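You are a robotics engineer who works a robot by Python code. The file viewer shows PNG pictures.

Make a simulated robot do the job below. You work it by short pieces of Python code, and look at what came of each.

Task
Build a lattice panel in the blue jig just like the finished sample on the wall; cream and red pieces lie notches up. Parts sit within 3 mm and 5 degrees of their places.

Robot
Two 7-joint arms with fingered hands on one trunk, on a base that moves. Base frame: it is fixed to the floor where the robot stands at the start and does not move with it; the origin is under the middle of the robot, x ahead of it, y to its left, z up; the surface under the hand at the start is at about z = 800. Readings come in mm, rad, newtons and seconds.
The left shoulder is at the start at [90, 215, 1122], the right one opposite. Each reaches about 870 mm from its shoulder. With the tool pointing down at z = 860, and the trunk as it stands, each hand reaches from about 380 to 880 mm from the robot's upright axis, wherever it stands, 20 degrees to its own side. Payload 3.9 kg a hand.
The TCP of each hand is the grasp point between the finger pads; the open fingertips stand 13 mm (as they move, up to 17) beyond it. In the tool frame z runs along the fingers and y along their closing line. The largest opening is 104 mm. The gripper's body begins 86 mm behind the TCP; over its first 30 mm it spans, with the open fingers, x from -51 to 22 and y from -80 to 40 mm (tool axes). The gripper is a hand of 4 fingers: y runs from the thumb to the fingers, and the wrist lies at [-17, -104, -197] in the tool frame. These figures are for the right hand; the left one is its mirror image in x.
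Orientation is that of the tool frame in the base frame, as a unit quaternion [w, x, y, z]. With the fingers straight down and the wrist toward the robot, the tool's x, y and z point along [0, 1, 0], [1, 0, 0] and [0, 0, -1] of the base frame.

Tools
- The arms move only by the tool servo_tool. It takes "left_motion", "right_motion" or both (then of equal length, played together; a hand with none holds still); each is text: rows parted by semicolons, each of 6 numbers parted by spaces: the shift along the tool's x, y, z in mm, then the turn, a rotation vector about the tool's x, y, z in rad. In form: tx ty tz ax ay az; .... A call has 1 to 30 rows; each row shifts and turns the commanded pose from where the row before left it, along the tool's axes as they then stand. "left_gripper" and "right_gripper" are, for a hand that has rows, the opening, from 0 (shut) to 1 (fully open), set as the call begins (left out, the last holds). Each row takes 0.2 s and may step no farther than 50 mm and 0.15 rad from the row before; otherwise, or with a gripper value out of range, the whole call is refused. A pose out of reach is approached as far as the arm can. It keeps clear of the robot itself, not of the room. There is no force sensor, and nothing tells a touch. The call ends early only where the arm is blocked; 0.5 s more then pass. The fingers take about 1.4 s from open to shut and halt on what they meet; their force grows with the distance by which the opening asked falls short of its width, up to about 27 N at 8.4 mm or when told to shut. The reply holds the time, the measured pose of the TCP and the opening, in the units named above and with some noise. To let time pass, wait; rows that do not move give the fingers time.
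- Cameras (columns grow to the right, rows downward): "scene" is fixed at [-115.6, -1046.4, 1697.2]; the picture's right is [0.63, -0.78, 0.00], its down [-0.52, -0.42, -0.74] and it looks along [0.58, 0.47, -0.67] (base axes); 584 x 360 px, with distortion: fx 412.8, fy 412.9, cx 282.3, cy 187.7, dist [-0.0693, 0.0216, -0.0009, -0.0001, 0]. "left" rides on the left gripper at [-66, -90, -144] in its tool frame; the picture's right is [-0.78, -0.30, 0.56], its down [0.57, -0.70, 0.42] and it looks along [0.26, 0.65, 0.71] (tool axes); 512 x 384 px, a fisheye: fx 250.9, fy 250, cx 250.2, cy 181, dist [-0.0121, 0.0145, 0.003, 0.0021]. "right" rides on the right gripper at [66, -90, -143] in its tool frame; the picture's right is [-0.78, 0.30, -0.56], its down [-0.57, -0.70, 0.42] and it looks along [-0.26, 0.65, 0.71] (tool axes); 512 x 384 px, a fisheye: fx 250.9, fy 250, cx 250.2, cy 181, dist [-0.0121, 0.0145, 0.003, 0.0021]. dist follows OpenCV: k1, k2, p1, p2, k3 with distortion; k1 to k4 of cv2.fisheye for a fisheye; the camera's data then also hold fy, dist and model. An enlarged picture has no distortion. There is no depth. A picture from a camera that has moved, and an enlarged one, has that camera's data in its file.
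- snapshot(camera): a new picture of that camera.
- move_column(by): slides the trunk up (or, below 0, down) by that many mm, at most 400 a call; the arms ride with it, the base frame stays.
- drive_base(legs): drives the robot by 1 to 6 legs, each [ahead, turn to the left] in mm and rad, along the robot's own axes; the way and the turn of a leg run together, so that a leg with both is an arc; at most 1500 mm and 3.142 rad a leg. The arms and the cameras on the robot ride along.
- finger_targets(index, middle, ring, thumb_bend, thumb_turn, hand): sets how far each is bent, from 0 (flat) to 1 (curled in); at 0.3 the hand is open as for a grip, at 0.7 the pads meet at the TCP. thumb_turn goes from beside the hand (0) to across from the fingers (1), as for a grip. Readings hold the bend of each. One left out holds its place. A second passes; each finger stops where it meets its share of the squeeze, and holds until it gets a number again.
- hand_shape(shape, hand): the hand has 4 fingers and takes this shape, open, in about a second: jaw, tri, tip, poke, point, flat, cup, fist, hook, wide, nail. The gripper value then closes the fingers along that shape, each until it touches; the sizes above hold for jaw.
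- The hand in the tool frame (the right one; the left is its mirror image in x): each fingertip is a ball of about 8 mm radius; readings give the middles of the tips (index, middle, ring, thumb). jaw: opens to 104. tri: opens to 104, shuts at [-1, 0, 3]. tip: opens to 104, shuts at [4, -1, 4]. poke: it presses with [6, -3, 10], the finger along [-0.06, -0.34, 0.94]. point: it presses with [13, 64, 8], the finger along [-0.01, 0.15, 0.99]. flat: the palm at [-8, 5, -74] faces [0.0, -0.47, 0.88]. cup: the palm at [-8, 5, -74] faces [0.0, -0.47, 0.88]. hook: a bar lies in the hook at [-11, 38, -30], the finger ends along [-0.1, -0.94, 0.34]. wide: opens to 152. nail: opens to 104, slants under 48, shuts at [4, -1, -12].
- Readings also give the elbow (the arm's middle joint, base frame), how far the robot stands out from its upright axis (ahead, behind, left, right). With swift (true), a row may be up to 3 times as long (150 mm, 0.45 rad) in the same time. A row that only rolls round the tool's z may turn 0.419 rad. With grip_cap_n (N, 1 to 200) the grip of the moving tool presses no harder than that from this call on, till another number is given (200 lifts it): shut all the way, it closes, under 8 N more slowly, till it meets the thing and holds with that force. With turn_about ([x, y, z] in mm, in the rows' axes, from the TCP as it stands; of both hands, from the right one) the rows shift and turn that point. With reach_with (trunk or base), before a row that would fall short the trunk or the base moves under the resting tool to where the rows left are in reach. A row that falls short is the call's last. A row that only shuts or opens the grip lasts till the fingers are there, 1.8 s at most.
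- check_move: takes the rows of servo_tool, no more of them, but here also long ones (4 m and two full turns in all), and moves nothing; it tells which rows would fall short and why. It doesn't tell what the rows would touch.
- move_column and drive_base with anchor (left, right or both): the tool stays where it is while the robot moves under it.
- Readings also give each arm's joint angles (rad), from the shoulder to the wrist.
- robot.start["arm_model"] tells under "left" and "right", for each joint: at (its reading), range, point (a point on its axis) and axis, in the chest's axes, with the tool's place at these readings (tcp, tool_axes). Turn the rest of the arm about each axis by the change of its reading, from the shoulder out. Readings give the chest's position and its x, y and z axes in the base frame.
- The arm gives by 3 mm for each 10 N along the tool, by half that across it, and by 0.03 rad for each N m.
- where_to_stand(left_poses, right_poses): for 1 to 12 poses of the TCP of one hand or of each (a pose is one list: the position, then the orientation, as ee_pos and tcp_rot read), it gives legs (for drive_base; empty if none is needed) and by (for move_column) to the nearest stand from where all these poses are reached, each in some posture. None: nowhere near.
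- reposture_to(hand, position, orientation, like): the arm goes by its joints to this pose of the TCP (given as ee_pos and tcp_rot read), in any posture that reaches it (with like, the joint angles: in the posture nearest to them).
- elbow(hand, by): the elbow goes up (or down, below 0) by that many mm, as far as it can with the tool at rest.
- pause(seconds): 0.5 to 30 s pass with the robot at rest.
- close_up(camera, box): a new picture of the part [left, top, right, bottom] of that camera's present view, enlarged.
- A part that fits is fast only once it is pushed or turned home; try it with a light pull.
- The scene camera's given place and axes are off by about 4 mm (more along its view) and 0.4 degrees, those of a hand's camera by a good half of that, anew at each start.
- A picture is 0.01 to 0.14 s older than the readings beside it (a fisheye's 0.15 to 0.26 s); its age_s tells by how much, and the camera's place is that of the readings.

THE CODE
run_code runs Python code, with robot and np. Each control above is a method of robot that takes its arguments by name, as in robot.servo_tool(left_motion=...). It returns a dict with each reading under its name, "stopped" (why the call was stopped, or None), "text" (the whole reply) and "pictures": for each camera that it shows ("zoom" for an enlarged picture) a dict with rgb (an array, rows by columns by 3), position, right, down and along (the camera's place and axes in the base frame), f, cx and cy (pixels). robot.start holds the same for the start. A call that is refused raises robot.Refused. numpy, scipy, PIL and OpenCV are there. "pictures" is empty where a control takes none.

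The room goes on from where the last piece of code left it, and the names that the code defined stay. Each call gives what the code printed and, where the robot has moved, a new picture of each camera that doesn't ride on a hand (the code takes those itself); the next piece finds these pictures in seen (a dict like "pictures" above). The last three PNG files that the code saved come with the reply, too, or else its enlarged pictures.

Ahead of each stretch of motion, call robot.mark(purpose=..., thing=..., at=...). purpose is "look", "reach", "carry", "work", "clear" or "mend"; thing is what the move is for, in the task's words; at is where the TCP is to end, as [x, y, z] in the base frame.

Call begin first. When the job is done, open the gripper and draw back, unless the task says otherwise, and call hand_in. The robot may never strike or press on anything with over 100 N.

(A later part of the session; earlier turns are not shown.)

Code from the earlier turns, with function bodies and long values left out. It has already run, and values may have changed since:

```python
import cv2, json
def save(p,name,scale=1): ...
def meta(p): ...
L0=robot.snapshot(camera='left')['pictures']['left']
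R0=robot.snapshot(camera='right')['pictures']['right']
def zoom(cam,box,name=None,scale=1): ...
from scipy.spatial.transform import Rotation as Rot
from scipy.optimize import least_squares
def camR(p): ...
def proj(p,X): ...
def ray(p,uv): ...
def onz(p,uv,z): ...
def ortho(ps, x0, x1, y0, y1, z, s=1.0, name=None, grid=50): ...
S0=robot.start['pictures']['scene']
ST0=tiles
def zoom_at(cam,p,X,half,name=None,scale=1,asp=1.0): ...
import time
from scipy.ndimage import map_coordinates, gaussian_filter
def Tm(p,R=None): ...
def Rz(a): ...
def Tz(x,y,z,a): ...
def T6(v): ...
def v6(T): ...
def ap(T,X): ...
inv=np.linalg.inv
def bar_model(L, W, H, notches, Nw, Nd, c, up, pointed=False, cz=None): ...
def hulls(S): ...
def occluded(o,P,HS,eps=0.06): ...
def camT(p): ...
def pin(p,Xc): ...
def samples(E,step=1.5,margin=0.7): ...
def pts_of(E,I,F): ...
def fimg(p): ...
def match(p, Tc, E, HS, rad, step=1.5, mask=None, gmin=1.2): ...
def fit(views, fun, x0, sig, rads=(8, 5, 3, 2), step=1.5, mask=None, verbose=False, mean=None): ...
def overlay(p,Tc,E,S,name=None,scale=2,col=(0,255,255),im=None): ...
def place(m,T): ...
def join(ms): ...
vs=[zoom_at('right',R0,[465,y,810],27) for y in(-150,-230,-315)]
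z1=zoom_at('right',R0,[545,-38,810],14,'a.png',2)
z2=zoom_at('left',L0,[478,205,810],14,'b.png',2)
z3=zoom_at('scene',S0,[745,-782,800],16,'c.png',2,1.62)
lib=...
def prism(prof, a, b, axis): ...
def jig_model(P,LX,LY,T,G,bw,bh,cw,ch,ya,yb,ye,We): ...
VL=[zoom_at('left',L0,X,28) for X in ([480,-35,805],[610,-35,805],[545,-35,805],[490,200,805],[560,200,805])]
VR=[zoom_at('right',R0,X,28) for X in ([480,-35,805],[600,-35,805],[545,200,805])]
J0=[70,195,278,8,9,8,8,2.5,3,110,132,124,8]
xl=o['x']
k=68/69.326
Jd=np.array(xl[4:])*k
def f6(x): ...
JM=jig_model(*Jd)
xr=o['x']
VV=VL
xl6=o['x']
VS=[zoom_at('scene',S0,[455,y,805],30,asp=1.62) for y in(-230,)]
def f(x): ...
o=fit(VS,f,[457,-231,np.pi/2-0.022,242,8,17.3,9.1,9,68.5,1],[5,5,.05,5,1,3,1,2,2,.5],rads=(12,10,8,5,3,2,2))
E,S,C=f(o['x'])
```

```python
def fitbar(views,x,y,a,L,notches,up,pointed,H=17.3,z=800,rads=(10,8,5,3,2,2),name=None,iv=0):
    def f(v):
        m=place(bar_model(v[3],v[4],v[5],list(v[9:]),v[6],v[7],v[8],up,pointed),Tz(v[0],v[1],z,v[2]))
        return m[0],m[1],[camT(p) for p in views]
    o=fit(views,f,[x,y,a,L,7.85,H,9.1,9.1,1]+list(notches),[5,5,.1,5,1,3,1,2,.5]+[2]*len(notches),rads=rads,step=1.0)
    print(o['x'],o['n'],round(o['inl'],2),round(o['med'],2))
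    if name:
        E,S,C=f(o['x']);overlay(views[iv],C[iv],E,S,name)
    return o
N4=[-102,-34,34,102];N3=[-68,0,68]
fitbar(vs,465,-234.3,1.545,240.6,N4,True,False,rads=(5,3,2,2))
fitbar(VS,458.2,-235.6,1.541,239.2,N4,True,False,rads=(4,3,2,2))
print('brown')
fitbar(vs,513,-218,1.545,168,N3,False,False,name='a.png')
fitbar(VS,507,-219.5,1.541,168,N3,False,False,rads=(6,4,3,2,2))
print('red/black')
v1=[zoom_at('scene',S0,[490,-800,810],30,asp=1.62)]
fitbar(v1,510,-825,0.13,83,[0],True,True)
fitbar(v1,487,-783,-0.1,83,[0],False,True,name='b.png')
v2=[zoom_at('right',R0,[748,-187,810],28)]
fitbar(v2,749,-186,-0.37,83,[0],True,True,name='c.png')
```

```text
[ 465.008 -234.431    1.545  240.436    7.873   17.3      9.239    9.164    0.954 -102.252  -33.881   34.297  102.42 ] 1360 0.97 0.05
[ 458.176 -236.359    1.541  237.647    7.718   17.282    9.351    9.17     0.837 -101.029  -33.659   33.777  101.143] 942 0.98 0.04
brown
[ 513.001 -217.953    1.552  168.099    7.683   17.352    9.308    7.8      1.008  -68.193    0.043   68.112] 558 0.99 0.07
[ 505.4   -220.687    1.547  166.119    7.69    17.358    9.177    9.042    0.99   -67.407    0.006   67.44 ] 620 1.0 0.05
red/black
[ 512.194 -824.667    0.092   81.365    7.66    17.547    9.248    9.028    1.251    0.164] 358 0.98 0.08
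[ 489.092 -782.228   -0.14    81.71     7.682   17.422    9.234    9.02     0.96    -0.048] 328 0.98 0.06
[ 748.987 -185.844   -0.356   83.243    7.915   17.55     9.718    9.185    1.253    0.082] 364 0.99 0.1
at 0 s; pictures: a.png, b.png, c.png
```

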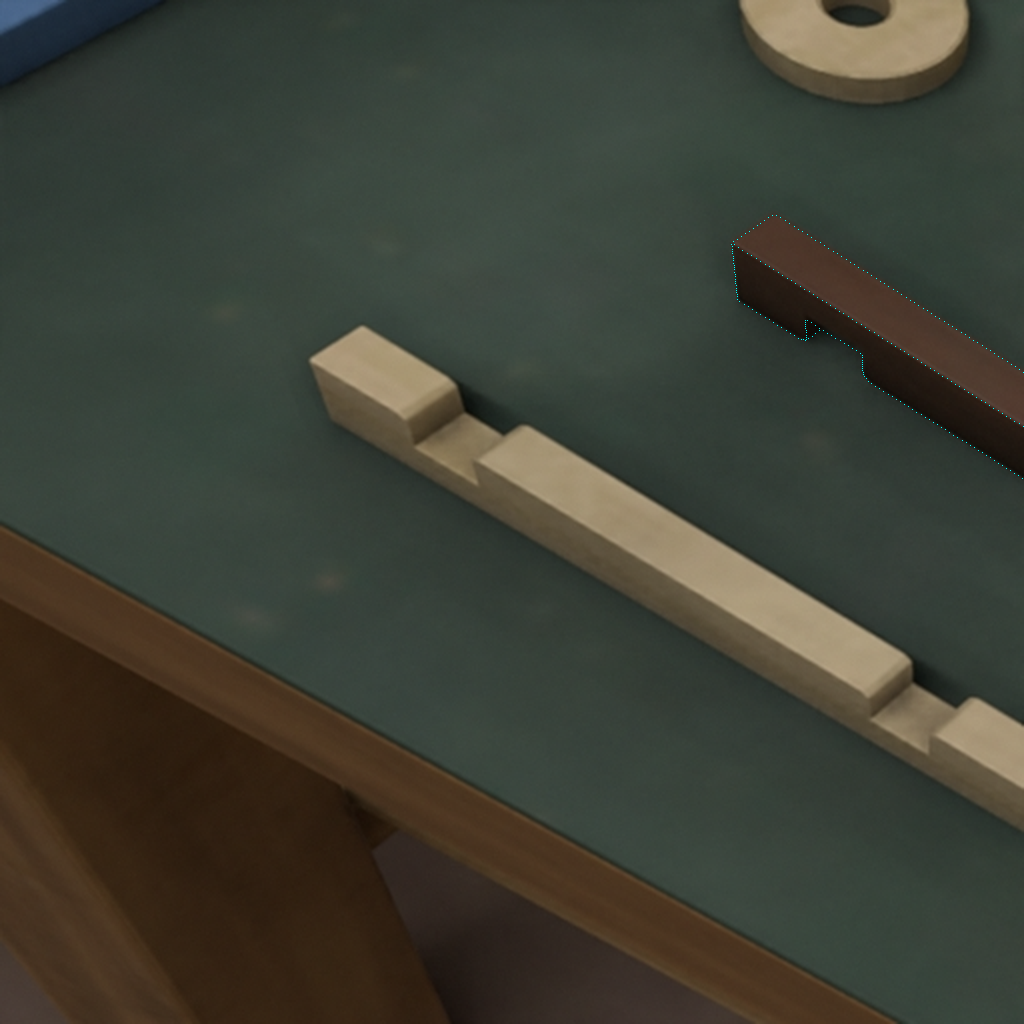

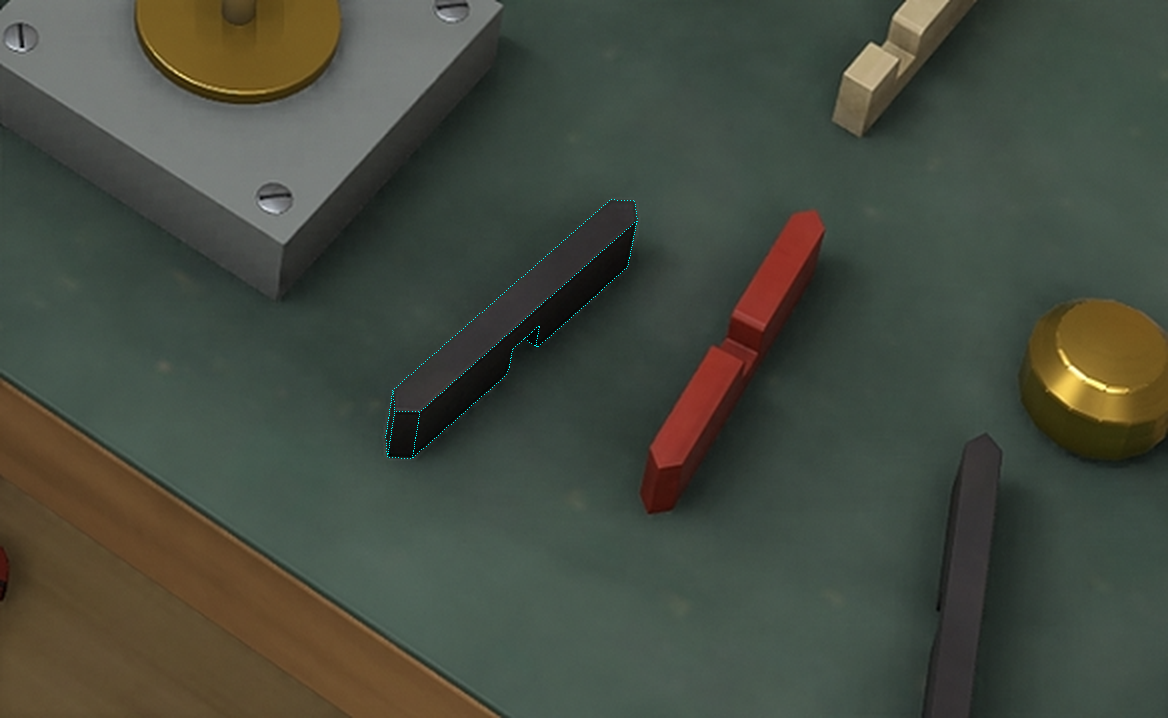

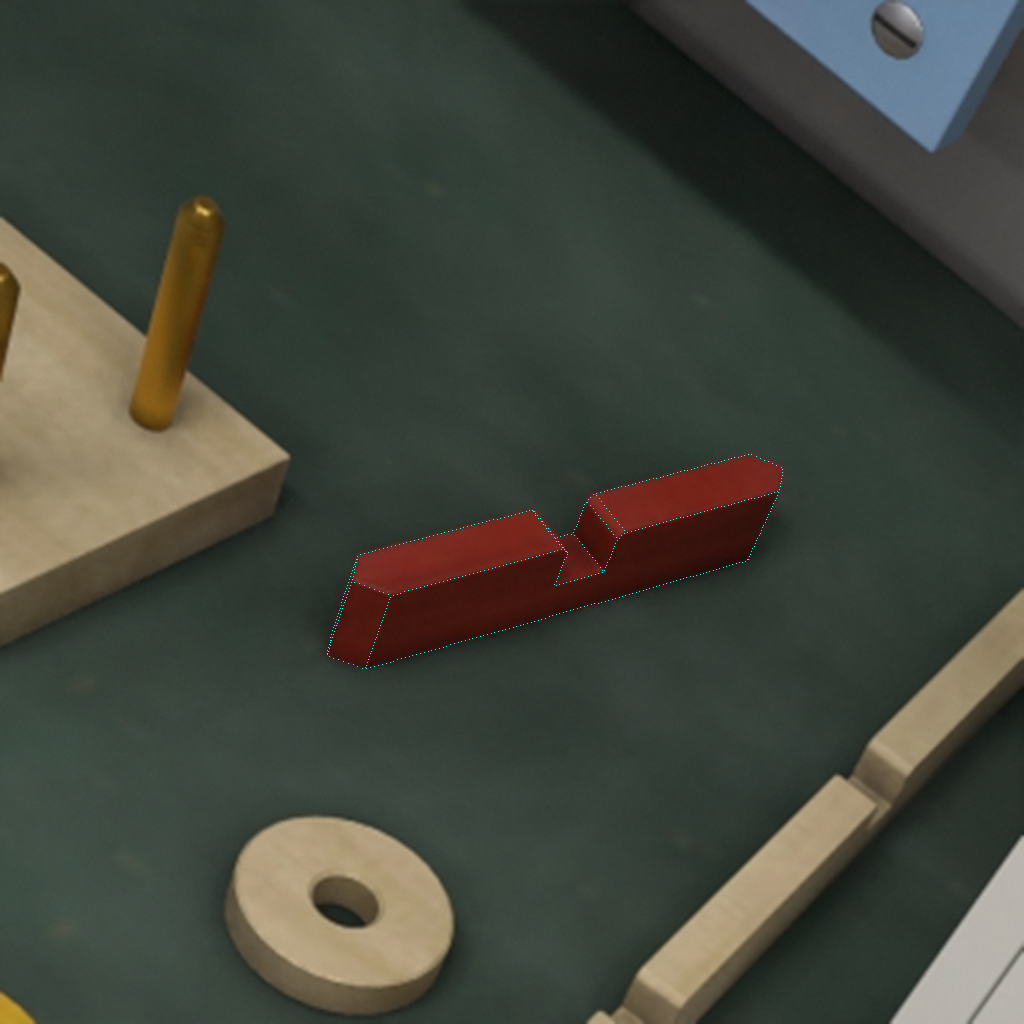

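```python
DIM=dict(P=68.,W=7.8,H=17.45,Nw=9.3,Nd=9.15,c=1.0,LC=239.7,LB=167.6,LD=82.6)
def mk(kind,d=None):
    d=d or DIM;P=d['P']
    if kind=='C':return bar_model(d['LC'],d['W'],d['H'],[-1.5*P,-.5*P,.5*P,1.5*P],d['Nw'],d['Nd'],d['c'],True)
    if kind=='B':return bar_model(d['LB'],d['W'],d['H'],[-P,0,P],d['Nw'],d['Nd'],d['c'],False)
    return bar_model(d['LD'],d['W'],d['H'],[0],d['Nw'],d['Nd'],d['c'],kind=='R',True)
MOD={k:mk(k) for k in 'CBRK'}
def score_pose(views,C,m,T,step=2.0):
    E,S=place(m,T);HS=hulls(S);tot=0
    return tot
def coarse(views,Cs,m,x0,z,rng=8,arng=0.12,dstep=1.0,astep=None):
    # brute force search of x,y,yaw by oriented gradient
    E,S=place(m,Tz(x0[0],x0[1],z,x0[2]));HS=hulls(S);I,F=samples(m[0],2.5)
    Pl=pts_of(m[0],I,F);Dl=m[0][I,1]-m[0][I,0];Dl/=np.linalg.norm(Dl,axis=1)[:,None]
    R=np.abs(Pl[:,0]).max();astep=astep or dstep/R
    g=np.arange(-rng,rng+1e-6,dstep);DX=np.stack(np.meshgrid(g,g,indexing='ij'),-1).reshape(-1,2);DX=np.c_[DX,np.zeros(len(DX))]
    best=(-1,None);pre=[]
    for p,c in zip(views,Cs):
        vis=~occluded(c[:3,3],pts_of(E,I,F),HS)
        px=p['f']/np.linalg.norm(c[:3,3]-[x0[0],x0[1],z])
        im=gaussian_filter(np.asarray(p['rgb'],np.float32),(max(.7,px*dstep*.45),)*2+(0,))
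        gy,gx=np.gradient(im,axis=(0,1));pre.append((vis,gx,gy))
    for a in x0[2]+np.arange(-arng,arng+1e-6,astep):
        T=Tz(x0[0],x0[1],z,a);sc=np.zeros(len(DX))
        for p,c,(vis,gx,gy) in zip(views,Cs,pre):
            P=ap(T,Pl[vis]);D=Dl[vis]@T[:3,:3].T;ci=inv(c)
            t=pin(p,ap(ci,P+.1*D))-pin(p,ap(ci,P));t/=np.linalg.norm(t,axis=1)[:,None]+1e-9
            uv=pin(p,ap(ci,P[None]+DX[:,None])).astype(np.float32)
            a1=cv2.remap(gx,uv[...,0],uv[...,1],cv2.INTER_LINEAR);a2=cv2.remap(gy,uv[...,0],uv[...,1],cv2.INTER_LINEAR)
            sc+=np.sqrt(np.linalg.norm(-a1*t[None,:,1,None]+a2*t[None,:,0,None],axis=2)).sum(1)
        k=sc.argmax()
        if sc[k]>best[0]:best=(sc[k],np.array([x0[0]+DX[k,0],x0[1]+DX[k,1],a]))
    return best[1]
def box_for(p,Tc,P,pad=4):
    q=dict(p);q['position']=Tc[:3,3];q['right'],q['down'],q['along']=Tc[:3,:3].T
    uv=proj(q,P);return np.r_[uv.min(0)-pad,uv.max(0)+pad]
def views_for(cam,p,Tc,m,T,size=None):
    # enlarged pictures that cover model m at pose T
    h,w=p['rgb'].shape[:2];L=np.abs(m[0][...,0]).max();out=[]
    hs=size or (30 if cam=='scene' else 30);asp=1.62 if cam=='scene' else 1
    b=box_for(p,Tc,ap(T,m[0].reshape(-1,3)));n=int(np.ceil(max((b[2]-b[0])/(2*hs*asp),(b[3]-b[1])/(2*hs))*0.95))
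    for i in range(n):
        c=box_for(p,Tc,ap(T,[[(-L+2*L*(i+.5)/n),0,9]]),0)[:2]
        if not(-hs/2<c[0]<w+hs/2 and -hs/2<c[1]<h+hs/2):continue
        l=int(np.clip(c[0]-hs*asp,0,w-2*hs*asp));t=int(np.clip(c[1]-hs,0,h-2*hs))
        out.append(zoom(cam,[l,t,l+int(2*hs*asp),t+2*hs]))
    return out
def fit3(views,Cs,m,x0,z,rads=(4,3,2,2),mask=None):
    def f(v):
        E,S=place(m,Tz(v[0],v[1],z,v[2]));return E,S,Cs
    return fit(views,f,x0,[5,5,.1],rads=rads,mask=mask)
G={'C1':(458,-236,1.541),'C2':(702,-248,-0.02),'C3':(708,-813,0.0),'B1':(505,-221,1.547),'B2':(686,-741,0.04),'B3':(550,-944,0.07),'B4':(455,430,1.56),
'R1':(738,-188,-0.36),'R2':(497,248,-0.36),'R3':(678,628,1.42),'R4':(749,-781,-0.02),'R5':(735,-945,-0.04),'R6':(512,-825,0.09),
'K1':(496,-616,-0.06),'K2':(489,-782,-0.14),'K3':(486,-895,0.35),'K4':(806,-910,1.75),'K5':(703,825,1.5),'K6':(738,690,0.1)}
OBS={}
t0=time.time()
for n,g in G.items():
    m=MOD[n[0]];c=camT(S0);V=views_for('scene',S0,c,m,Tz(g[0],g[1],800,g[2]));Cs=[c]*len(V)
    x=coarse(V,Cs,m,g,800,rng=12,arng=0.05 if n[0] in'CB' else 0.25,dstep=1.0)
    o=fit3(V,Cs,m,x,800);OBS[n,'scene']=(V,o['x'])
    print(n,len(V),o['x'],o['n'],round(o['inl'],2),round(o['med'],2))
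print(time.time()-t0)
```

```text
C1 1 [ 458.191 -235.849    1.541] 648 0.87 0.16
C2 1 [ 699.905 -247.337   -0.023] 480 0.83 0.28
C3 1 [ 709.264 -813.656   -0.027] 649 0.88 0.13
B1 1 [ 505.491 -220.484    1.547] 424 0.87 0.1
B2 1 [ 687.871 -740.978    0.04 ] 403 0.96 0.17
B3 1 [ 549.199 -943.972    0.068] 384 0.95 0.43
B4 1 [457.273 432.79    1.561] 418 1.0 0.11
R1 1 [ 737.28  -190.98    -0.367] 244 0.91 0.14
R2 1 [504.088 251.701  -0.421] 225 0.97 0.21
R3 1 [680.005 633.412   1.471] 231 0.99 0.1
R4 1 [ 750.03  -782.024   -0.069] 242 0.94 0.25
R5 1 [ 736.072 -945.362   -0.075] 242 0.92 0.21
R6 1 [ 512.615 -824.577    0.093] 243 0.93 0.21
K1 1 [ 496.107 -615.021   -0.149] 209 0.95 0.15
K2 1 [ 488.769 -782.012   -0.139] 220 0.94 0.11
K3 1 [ 486.101 -893.59     0.383] 218 0.94 0.29
K4 1 [ 805.806 -907.891    1.792] 216 0.9 0.21
K5 1 [705.513 829.955   1.549] 224 0.98 0.08
K6 1 [731.946 698.097  -0.076] 223 0.91 0.12
28.22080898284912
at 0 s; pictures: 090_zoom.png, 091_zoom.png, 092_zoom.png
```

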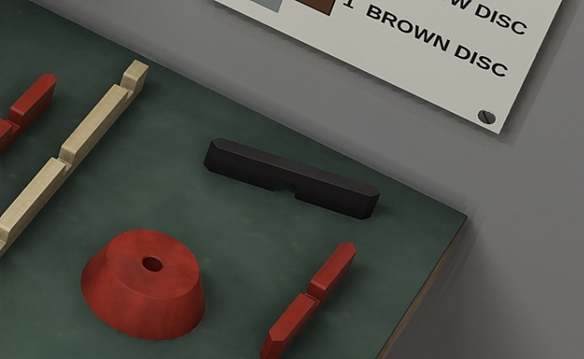

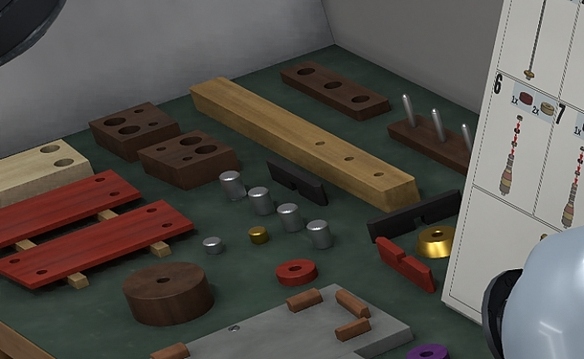

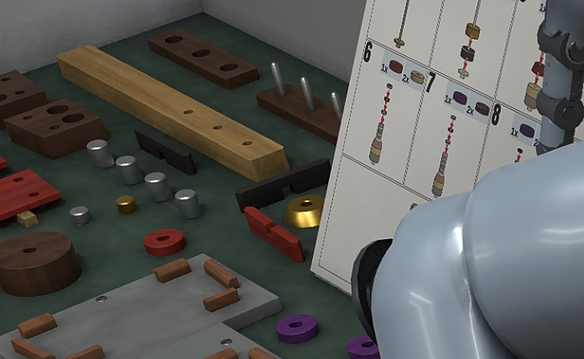

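```python
def obs6(views,Tc,m,T,rads=(3,2,2),sig=(4,4,4,.03,.03,.05),mask=None,step=1.5,extra=None):
    # 6-dof fit of model m (pose guess T) seen from the camera pose Tc. returns pose in the camera frame + compressed residual
    Tco=inv(Tc)@T
    S=list(m[1])+(list(extra) if extra is not None else [])
    def f(v):
        c=inv(Tco@T6(v));return m[0],S,[c]*len(views)
    o=fit(views,f,np.zeros(6),sig,rads=rads,mask=mask,step=step)
    Tco=Tco@T6(o['x']);M=o['M']
    def raw(v):
        Tq=Tco@T6(v)
        return np.concatenate([((pin(p,ap(Tq,pts_of(m[0],k[0],k[1])))-k[2])*k[3]).sum(1) for p,k in zip(views,M) if k is not None])
    W=np.concatenate([k[4] for k in M if k is not None]);r=raw(np.zeros(6));w=np.sqrt(W/(1+(r/.4)**2))
    st=np.array([1e-3]*3+[1e-5]*3);J=np.stack([(raw(np.eye(6)[i]*st[i])-r)/st[i] for i in range(6)],1)
    neff=np.sqrt(min(1,40/w.sum()))/0.3
    Q,Rm=np.linalg.qr(J*w[:,None]*neff);rv=Q.T@(r*w*neff)
    return dict(Tco=Tco,Rm=Rm,rv=rv,n=o['n'],inl=o['inl'],med=o['med'],views=views)
BA=[]  # entries: cam, shot id, reported camera pose, object, obs
def add_obs(cam,shot,p,name,ob): BA.append(dict(cam=cam,shot=shot,Tc=camT(p),obj=name,Tco=ob['Tco'],Rm=ob['Rm'],rv=ob['rv']))
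for n in G:
    V,x=OBS[n,'scene'];ob=obs6(V,camT(S0),MOD[n[0]],Tz(x[0],x[1],800,x[2]));add_obs('scene','S',S0,n,ob)
for cam,p,names in(('right',R0,['C1','B1','C2','R1','K2','K3','R6']),('left',L0,['B1','C2','R1','R2','R3','K5'])):
    for n in names:
        x=OBS[n,'scene'][1]+[9,3,0];m=MOD[n[0]];c=camT(p)
        V=views_for(cam,p,c,m,Tz(x[0],x[1],800,x[2]))
        if not V: print(n,'none');continue
        x=coarse(V,[c]*len(V),m,x,800,rng=14,arng=0.02 if n[0] in'CB' else 0.05,dstep=1.0)
        o=fit3(V,[c]*len(V),m,x,800);x=o['x']
        ob=obs6(V,c,m,Tz(x[0],x[1],800,x[2]))
        print(cam,n,len(V),x,x-OBS[n,'scene'][1],ob['n'],round(ob['inl'],2),round(ob['med'],2))
        if ob['inl']>0.85: add_obs(cam,cam+'0',p,n,ob)
# refine the jig's sizes with both hand cameras (each with its own pose)
def f(v):
    m=jig_model(68,*v[12:]);return m[0],m[1],[inv(Tz(*xl6[:4])@T6(v[:6]))@camT(L0)]*len(VL)+[inv(Tz(*xr[:4])@T6(v[6:12]))@camT(R0)]*len(VR)
o=fit(VL+VR,f,np.r_[np.zeros(12),Jd[1:]],[3,3,3,.01,.01,.01]*2+[1]*12,rads=(3,2,2,1.5));print(o['x'],o['inl'],o['med'])
Jd=np.r_[68,o['x'][12:]];JM=jig_model(*Jd);MOD['J']=JM
for cam,p,V,x in(('left',L0,VL,xl6),('right',R0,VR,xr)):
    ob=obs6(V,camT(p),JM,Tz(*x[:4]));print(ob['inl'],ob['med'],v6(camT(p)@ob['Tco']));add_obs(cam,cam+'0',p,'J',ob)
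```

```text
right C1 2 [ 464.983 -234.304    1.545] [6.791 1.545 0.005] 720 0.97 0.1
right B1 2 [ 513.035 -217.803    1.552] [7.544 2.68  0.005] 546 0.97 0.12
right C2 2 [ 709.848 -243.644   -0.016] [9.944 3.693 0.007] 1002 0.87 0.38
right R1 1 [ 749.166 -185.905   -0.357] [11.886  5.075  0.009] 243 0.98 0.15
right K2 1 [ 498.931 -788.572   -0.137] [10.162 -6.56   0.002] 219 1.0 0.08
right K3 1 [ 496.413 -902.316    0.383] [10.312 -8.726 -0.   ] 222 1.0 0.12
right R6 1 [ 523.212 -831.805    0.097] [10.596 -7.228  0.003] 246 0.98 0.15
left B1 2 [ 512.736 -224.024    1.55 ] [ 7.246 -3.541  0.002] 662 0.99 0.05
left C2 2 [ 710.082 -248.031   -0.017] [10.178 -0.694  0.007] 892 0.92 0.17
left R1 1 [ 749.487 -190.26    -0.36 ] [12.207  0.72   0.007] 243 0.94 0.17
left R2 1 [509.848 257.987  -0.41 ] [5.761 6.286 0.011] 210 0.98 0.12
left R3 1 [687.849 645.148   1.479] [ 7.844 11.737  0.008] 222 0.99 0.19
left K5 1 [713.114 843.252   1.554] [ 7.601 13.297  0.006] 219 0.99 0.11
[ -0.009   0.027   0.052  -0.002   0.002  -0.     -0.128  -0.16    0.223  -0.     -0.003  -0.    191.716 271.575  10.38    9.297   7.917   9.507   2.4     3.126 107.929
 128.931 120.595   7.975] 0.8997606024746658 0.20964464806547206
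0.8729038919685661 0.2639285535599235 [544.851  78.824 815.081  -0.002   0.002  -0.018]
0.9241026408374547 0.1662303140626133 [544.172  81.265 812.079  -0.     -0.003  -0.015]
at 0 s; pictures: 108_zoom.png, 109_zoom.png, 110_zoom.png
```

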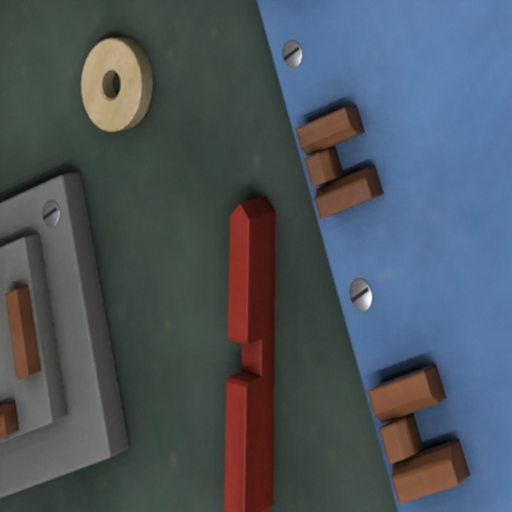

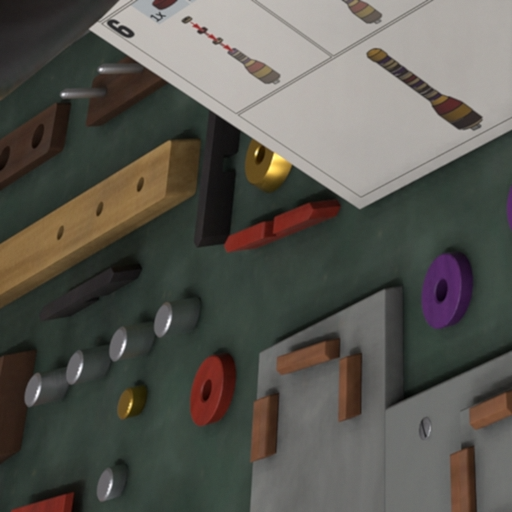

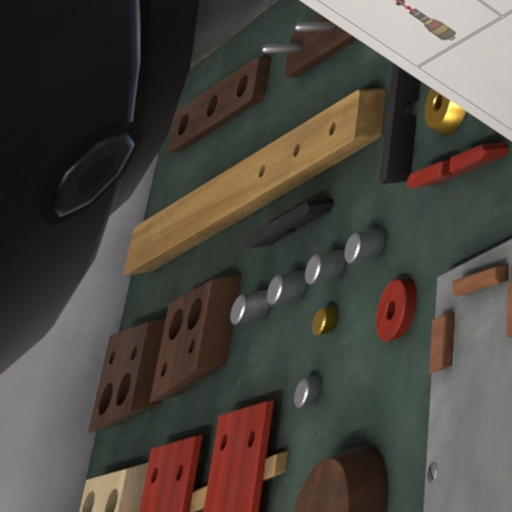

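```python
CAL=dict(scene=np.zeros(6),left=np.zeros(6),right=np.zeros(6));ZT=800.;SC=1.0;TJ=Jd[3]
POS={n:np.array(OBS[n,'scene'][1]) for n in G};POS['J']=np.array([544.5,80,-0.016])
SHOT={}
SN=np.array([.4]*3+[.0008]*3)
def solveBA(verbose=True,free_scale=True):
    global ZT,SC,TJ
    objs=sorted({b['obj'] for b in BA});shots=sorted({b['shot'] for b in BA if b['cam']!='scene'});cams=['scene','left','right']
    x0=np.r_[np.concatenate([CAL[c] for c in cams]),ZT,SC,TJ,np.concatenate([POS[o] for o in objs]),np.concatenate([SHOT.get(s,np.zeros(6)) for s in shots])]
    oi={o:21+3*i for i,o in enumerate(objs)};si={s:21+3*len(objs)+6*i for i,s in enumerate(shots)}
    pr=np.r_[[4]*3+[.006]*3,([2]*3+[.003]*3)*2]
    def res(x):
        out=[x[:18]/pr,[(x[18]-800)/10,(x[19]-1)/(.02 if free_scale else 1e-5),(x[20]-Jd[3])/.3]]
        for s in shots:out.append(x[si[s]:si[s]+6]/SN)
        for b in BA:
            k=cams.index(b['cam']);c=b['Tc']
            if b['cam']!='scene':c=c@T6(x[si[b['shot']]:si[b['shot']]+6])
            c=c@T6(x[6*k:6*k+6]);o=x[oi[b['obj']]:oi[b['obj']]+3]
            T=inv(c)@Tz(o[0],o[1],x[18]+(x[20]*x[19] if b['obj'][0]=='J' else 0),o[2]);T[:3,3]/=x[19]
            out.append(b['Rm']@v6(inv(b['Tco'])@T)+b['rv'])
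        return np.concatenate(out)
    r=least_squares(res,x0,x_scale='jac',method='lm');x=r.x;sd=np.sqrt(np.diag(inv(r.jac.T@r.jac)))
    for k,c in enumerate(cams):CAL[c]=x[6*k:6*k+6].copy()
    ZT,SC,TJ=x[18:21]
    for o in objs:POS[o]=x[oi[o]:oi[o]+3].copy()
    for s in shots:SHOT[s]=x[si[s]:si[s]+6].copy()
    if verbose:
        print('cost',2*r.cost,len(r.fun)-len(x),'ZT,SC,TJ',x[18:21],sd[18:21])
        for k,c in enumerate(cams):print(c,CAL[c]*[1,1,1,1e3,1e3,1e3],sd[6*k:6*k+6]*[1,1,1,1e3,1e3,1e3])
    return r
r=solveBA()
for n in POS:print(n,POS[n])
def cal(cam,p):
    q=dict(p);T=camT(p)@T6(CAL[cam]);q['position']=T[:3,3];q['right'],q['down'],q['along']=T[:3,:3].T;return q
ortho([cal('scene',t) for t in ST0],400,900,-1020,-240,ZT,1.7,'a.png');
save(S0,'b.png',2.5)
```

```text
cost 501.7036971927585 144 ZT,SC,TJ [804.804   0.994  11.326] [2.19  0.003 0.08 ]
scene [ 1.41  -4.595 -2.957  2.893  1.208 -3.416] [2.288 1.701 3.374 0.226 1.357 1.218]
left [ 1.633  2.759  0.247  2.022 -2.389  0.98 ] [1.525 1.436 1.502 1.267 1.09  1.443]
right [ 1.141 -1.477  0.761 -2.81  -3.04   2.137] [1.364 1.38  1.36  1.228 1.078 1.441]
C1 [ 464.121 -234.342    1.543]
C2 [ 705.868 -244.232   -0.019]
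C3 [ 717.336 -812.682   -0.024]
B1 [ 511.682 -218.48     1.549]
B2 [ 695.183 -739.821    0.043]
B3 [ 558.285 -943.761    0.069]
B4 [461.9   435.408   1.563]
R1 [ 744.838 -187.273   -0.361]
R2 [509.017 254.866  -0.41 ]
R3 [685.535 638.368   1.476]
R4 [ 758.919 -780.806   -0.067]
R5 [ 745.029 -944.911   -0.074]
R6 [ 519.745 -824.166    0.094]
K1 [ 503.018 -613.996   -0.147]
K2 [ 496.235 -781.619   -0.136]
K3 [ 493.149 -893.578    0.385]
K4 [ 815.669 -906.589    1.796]
K5 [710.823 835.159   1.553]
K6 [737.474 703.923  -0.066]
J [543.777  79.102  -0.018]
at 0 s; pictures: a.png, b.png
```

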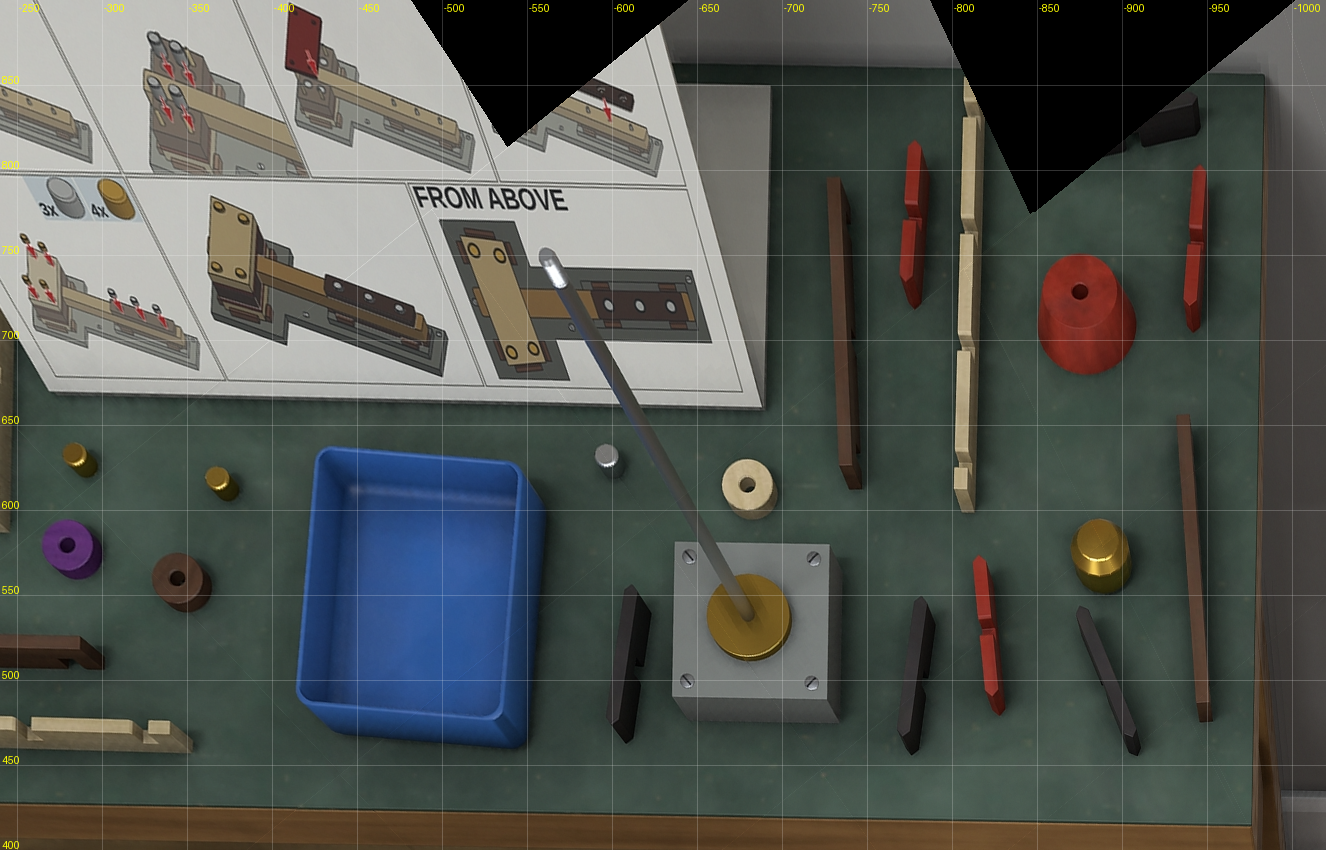

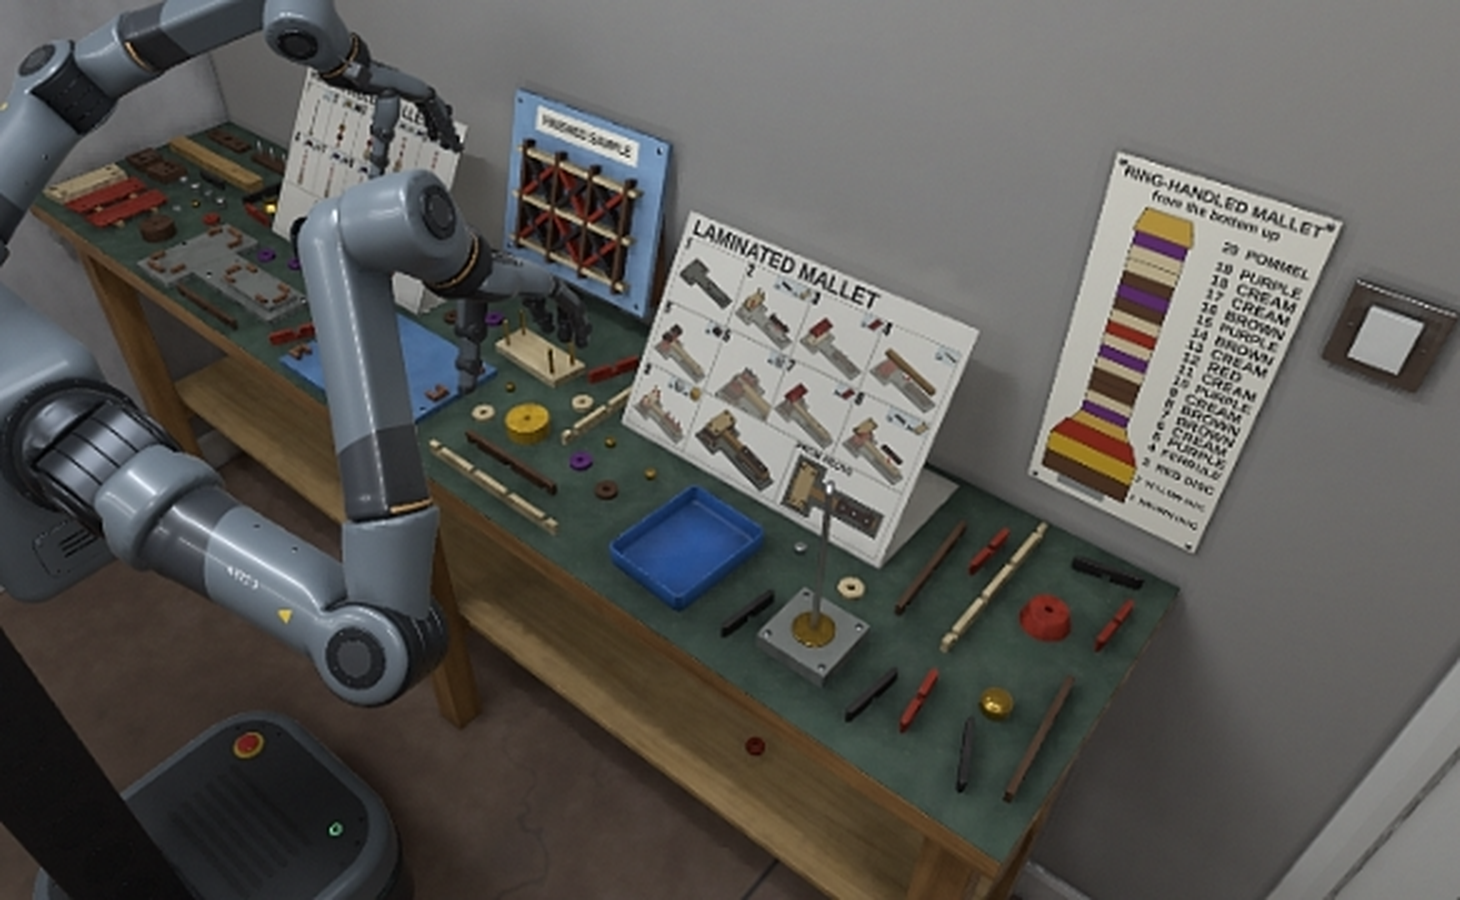

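```python
Sc,Lc,Rc=cal('scene',S0),cal('left',L0),cal('right',R0)
def tri(*obs):
    A=np.zeros((3,3));b=np.zeros(3)
    for p,uv in obs:
        d=ray(p,np.array(uv,float));M=np.eye(3)-np.outer(d,d);A+=M;b+=M@np.array(p['position'])
    return np.linalg.solve(A,b)
s=lambda u,v:(Sc,[(u+.5)/2.5-.5,(v+.5)/2.5-.5]);l=lambda u,v:(Lc,[(u+.5)/2-.5,(v+.5)/2-.5]);r_=lambda u,v:(Rc,[(u+.5)/2-.5,(v+.5)/2-.5])
tl_=tri(s(692,211),r_(507,71),l(762,35));print('sign TL',tl_,'BL',tri(s(622,421),r_(337,290),l(899,328)))
print('sign TR',onz(*s(980,330),tl_[2]),'BR',onz(*s(880,568),ZT))
print('Lsign BL',onz(*s(273,230),ZT+4),'BR',onz(*s(423,314),ZT), 'TL',onz(*s(309,68),tl_[2]),'TR',onz(*s(467,125),tl_[2]))
print('sample TR',tri(s(668,143),l(624,13)),'BR',tri(s(641,318),l(755,247),r_(365,154)))
for z in(980,1000,1020,1040):print('rod',z,onz(*s(829,482),z))
print('rod base',onz(*s(816,627),ZT+22))
print('led',tri(s(336,829),l(926,747),r_(56,612)))
zb=tri(s(336,829),l(926,747),r_(56,612))[2]
for uv in((265,712),(370,795),(395,850),(150,770),(40,885),(330,890)):print(uv,onz(*s(*uv),zb))
print('table corner',onz(*s(1180,590),ZT),onz(*s(1005,865),ZT),onz(*s(228,122),ZT),onz(*s(35,205),ZT))
print('legs',onz(*s(460,728),0),onz(*s(440,715),0),onz(*s(478,716),0))
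print(robot.check_move(right_motion='100 50 250 0 0 0; 0 0 0 0 0 1.5; 0 0 0 0 0 -3'))
```

```text
sign TL [ 813.993 -276.58  1068.332] BL [ 666.881 -273.65   812.159]
sign TR [ 805.78  -692.889 1068.332] BR [ 662.134 -688.864  804.804]
Lsign BL [676.092 578.158 808.804] BR [673.049 157.722 804.804] TL [ 804.356  546.811 1068.332] TR [ 813.073  155.821 1068.332]
sample TR [ 860.93  -198.724 1122.218] BR [ 796.61  -197.663  883.577]
rod 980 [ 580.997 -653.205  980.   ]
rod 1000 [ 561.76  -664.103 1000.   ]
rod 1020 [ 542.523 -675.001 1020.   ]
rod 1040 [ 523.286 -685.899 1040.   ]
rod base [ 524.43  -689.53   826.804]
led [ 147.968 -117.988  260.821]
(265, 712) [201.035 151.889 260.821]
(370, 795) [ 217.181 -110.614  260.821]
(395, 850) [ 182.95  -214.33   260.821]
(150, 770) [ 15.4   199.345 260.821]
(40, 885) [-194.844  146.122  260.821]
(330, 890) [  81.214 -190.968  260.821]
table corner [ 853.476 -983.778  804.804] [ 415.726 -978.421  804.804] [ 891.759 1081.671  804.804] [ 450.663 1038.841  804.804]
legs [481.731  41.203   0.   ] [476.762  94.62   -0.   ] [522.947  34.981  -0.   ]
{'stopped': None, 'text': 'every row is in reach\nright fingertips at the last pose, as now bent (base frame): [[452.0, -228.0, 860.0], [475.0, -229.0, 859.0], [499.0, -231.0, 863.0], [456.0, -347.0, 862.0]]', 'every row is in reach': '', 'right fingertips at the last pose, as now bent (base frame)': [[452.0, -228.0, 860.0], [475.0, -229.0, 859.0], [499.0, -231.0, 863.0], [456.0, -347.0, 862.0]], 'pictures': {}}
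at 0 s; pictures: scene
```

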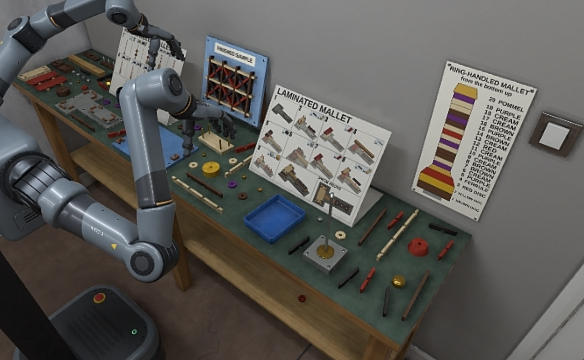

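```python
lib=r'''
AM=robot.start['arm_model']
ARM={}
for h in('left','right'):
    a=AM[h];ax=np.array(a['axis'],float);ax/=np.linalg.norm(ax,axis=1)[:,None]
    Rt=np.array(a['tool_axes'],float).T;u,_,vt=np.linalg.svd(Rt)
    ARM[h]=dict(q0=np.array(a['at']),lim=np.array(a['range']),pt=np.array(a['point'],float),ax=ax,T0=Tm(a['tcp'],u@vt))
def _rot(w,t):
    K=np.array([[0,-w[2],w[1]],[w[2],0,-w[0]],[-w[1],w[0],0]]);return np.eye(3)+np.sin(t)[:,None,None]*K+(1-np.cos(t))[:,None,None]*(K@K)
def fk(h,Q):
    A=ARM[h];Q=np.atleast_2d(Q);n=len(Q);R=np.tile(np.eye(3),(n,1,1));p=np.zeros((n,3));Ps=[];As=[]
    for i in range(7):
        Ps.append(R@A['pt'][i]+p);As.append(R@A['ax'][i])
        Ri=_rot(A['ax'][i],Q[:,i]-A['q0'][i]);p=p+np.einsum('nij,nj->ni',R,A['pt'][i]-Ri@A['pt'][i]);R=R@Ri
    return R@A['T0'][:3,3]+p,R@A['T0'][:3,:3],np.stack(Ps,1),np.stack(As,1)
def jac(p,Ps,As): return np.concatenate([np.cross(As,p[:,None]-Ps)/300,As],2).transpose(0,2,1)
def ik(h,T,Q,it=40,mar=0.03):
    A=ARM[h];Q=np.array(np.atleast_2d(Q),float);lo,hi=A['lim'][:,0]+mar,A['lim'][:,1]-mar
    for k in range(it):
        p,R,Ps,As=fk(h,Q);e=np.c_[(T[:3,3]-p)/300,Rot.from_matrix(T[:3,:3]@R.transpose(0,2,1)).as_rotvec()]
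        J=jac(p,Ps,As)
        for rep in range(2):
            d=(J.transpose(0,2,1)@np.linalg.solve(J@J.transpose(0,2,1)+1e-3*np.eye(6),e[...,None]))[...,0]
            blk=((Q<=lo)&(d<0))|((Q>=hi)&(d>0))
            if not blk.any():break
            J=J*(~blk)[:,None,:]
        d*=np.minimum(1,0.5/(np.abs(d).max(1)+1e-9))[:,None];Q=np.clip(Q+d,lo,hi)
        if np.abs(e).max()<1e-4:break
    p,R,Ps,As=fk(h,Q);e=np.c_[(T[:3,3]-p)/300,Rot.from_matrix(T[:3,:3]@R.transpose(0,2,1)).as_rotvec()]
    return Q,np.abs(e).max(1)<2e-3
def Rdown(psi):
    c,s=np.cos(psi),np.sin(psi);return np.array([[-s,c,0],[c,s,0],[0,0,-1.]])
def tool(x,y,z,psi): return Tm([x,y,z],Rdown(psi))
def d_quad(P,o,u,v):
    lu,lv=np.linalg.norm(u),np.linalg.norm(v);a=np.clip((P-o)@u/lu**2,0,1);b=np.clip((P-o)@v/lv**2,0,1)
    return np.linalg.norm(P-o-a[...,None]*u-b[...,None]*v,axis=-1)
def d_room(P,table=True):
    A=np.array
    D={'rsign':d_quad(P,A([666,-273,806.]),A([-6,-418,0.]),A([146,-2,264.])),
       'lsign':d_quad(P,A([672,156,806.]),A([6,422,0.]),A([142,-2,264.])),
       'sample':d_quad(P,A([779,-198,886.]),A([5,335,0.]),A([64,0,240.])),
       'rod':np.sqrt((P[...,0]-524)**2+(P[...,1]+687.5)**2+np.clip(P[...,2]-1040,0,None)**2)-5,
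       'wall':872+0.018*P[...,1]-P[...,0],'lwall':1050-P[...,1]}
    if table:D['bench']=np.hypot(np.clip(433+.018*P[...,1]-P[...,0],0,None),np.clip(P[...,2]-860,0,None))
    return D
def arm_spheres(Ps):
    out=[];rs=[]
    for a,b,r0,r1,n in((1,3,60,58,5),(3,5,58,50,8),(5,6,52,40,2)):
        for t in np.linspace(0,1,n):out.append(Ps[:,a]*(1-t)+Ps[:,b]*t);rs.append(r0+(r1-r0)*t)
    return np.stack(out,1),np.array(rs)
def arm_clear(h,Q,Tch,who=False):
    p,R,Ps,As=fk(h,Q);C,rs=arm_spheres(Ps);D=d_room(ap(Tch,C));M=np.stack([(v-rs).min(1) for v in D.values()],1)
    if who:return M.min(1),[list(D)[i] for i in M.argmin(1)]
    return M.min(1)
def lim_margin(h,Q):
    L=ARM[h]['lim'];return np.minimum(Q-L[:,0],L[:,1]-Q).min(1)
rng=np.random.default_rng(0)
def sols(h,T,Tch,n=60):
    L=ARM[h]['lim'];Q,ok=ik(h,inv(Tch)@T,rng.uniform(L[:,0],L[:,1],(n,7)),it=45);return Q[ok]
def swivel(h,Q):
    p,R,Ps,As=fk(h,Q);s,e,w=Ps[:,1],Ps[:,3],Ps[:,5];a=w-s;a/=np.linalg.norm(a,axis=1)[:,None]
    dn=np.array([0,0,-1.])+a*a[:,2:3];dn/=np.linalg.norm(dn,axis=1)[:,None];out=np.cross(dn,a)*(1 if h=='right' else -1)
    return np.arctan2(((e-s)*out).sum(1),((e-s)*dn).sum(1))   # 0 down, pi/2 outward, pi up
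'''
open('lib3.py','w').write(lib);exec(lib)
Tch0=Tz(0,0,1097.2,0)
for h in ARM:
    q=np.array(robot.start[h+'_joint angles']);p,R,Ps,As=fk(h,q);print(h,ap(Tch0,p),ap(Tch0,Ps[0,[1,3,5]]),np.degrees(swivel(h,q[None])))
# yaw range of the right arm at the jig and C1 from the start
t0=time.time()
for dz in(0,150):
  for X in((464,-234),(544,80),(640,-244)):
    s_=''
    for psi in range(-180,180,30):
        Q=sols('right',tool(*X,822,np.radians(psi)),Tz(0,0,1097+dz,0))
        if len(Q):
            w=np.degrees(swivel('right',Q));s_+=f' {psi}:[{w.min():.0f},{w.max():.0f}] m{lim_margin("right",Q).max():.2f}'
    print(dz,X,s_)
print(time.time()-t0)
```

```text
left [[ 609.344    6.149 1132.919]] [[  89.597  215.496 1122.111]
 [ 340.356  308.27  1236.18 ]
 [ 504.853   22.798 1329.41 ]] [97.861]
right [[ 409.643 -387.454 1113.379]] [[  74.901 -222.7   1097.9  ]
 [ 140.536 -492.172 1010.741]
 [ 305.343 -404.176 1309.983]] [40.756]
0 (464, -234)  -180:[-120,143] m0.42 -150:[95,159] m0.25 -120:[98,145] m0.43 -90:[95,156] m0.46 -60:[-22,150] m0.44 -30:[-19,141] m0.28 0:[-23,143] m0.28 30:[-25,136] m0.22 60:[-118,148] m0.62 90:[-112,142] m0.81 120:[-120,134] m0.77 150:[-122,142] m0.51
0 (544, 80)  -120:[-140,103] m0.04 -90:[101,176] m0.33 -60:[-156,152] m0.51 -30:[-156,175] m0.69 0:[-9,173] m0.63 30:[-167,167] m0.79 60:[-180,140] m0.70 90:[6,178] m0.88 120:[-9,173] m0.81 150:[-172,144] m0.48
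0 (640, -244)  -150:[-153,179] m0.12 -120:[-131,169] m0.33 -90:[-123,162] m0.50 -60:[-25,156] m0.57 -30:[-24,152] m0.66 0:[-118,146] m0.70 30:[-114,155] m0.78 60:[-126,140] m1.01 90:[-126,143] m0.58 120:[-134,162] m0.34
150 (464, -234)  -180:[-121,150] m0.54 -150:[76,148] m0.33 -120:[-26,151] m0.54 -90:[-25,154] m0.46 -60:[-27,158] m0.60 -30:[-26,150] m0.48 0:[-23,132] m0.43 30:[-21,139] m0.59 60:[-25,155] m0.85 90:[-116,143] m1.03 120:[-113,147] m0.85 150:[-120,122] m0.68
150 (544, 80)  -90:[23,148] m0.07 -60:[2,153] m0.40 -30:[-10,143] m0.58 0:[-18,172] m0.78 30:[-179,168] m0.80 60:[-21,173] m0.90 90:[-19,175] m0.88 120:[-178,179] m0.65
150 (640, -244)  -120:[-101,178] m0.37 -90:[-132,153] m0.56 -60:[-34,157] m0.67 -30:[-24,159] m0.91 0:[-122,162] m0.98 30:[-124,166] m1.04 60:[-113,173] m1.12 90:[-160,123] m0.71
3.5333354473114014
at 0 s; pictures: none, as the robot has not moved
```

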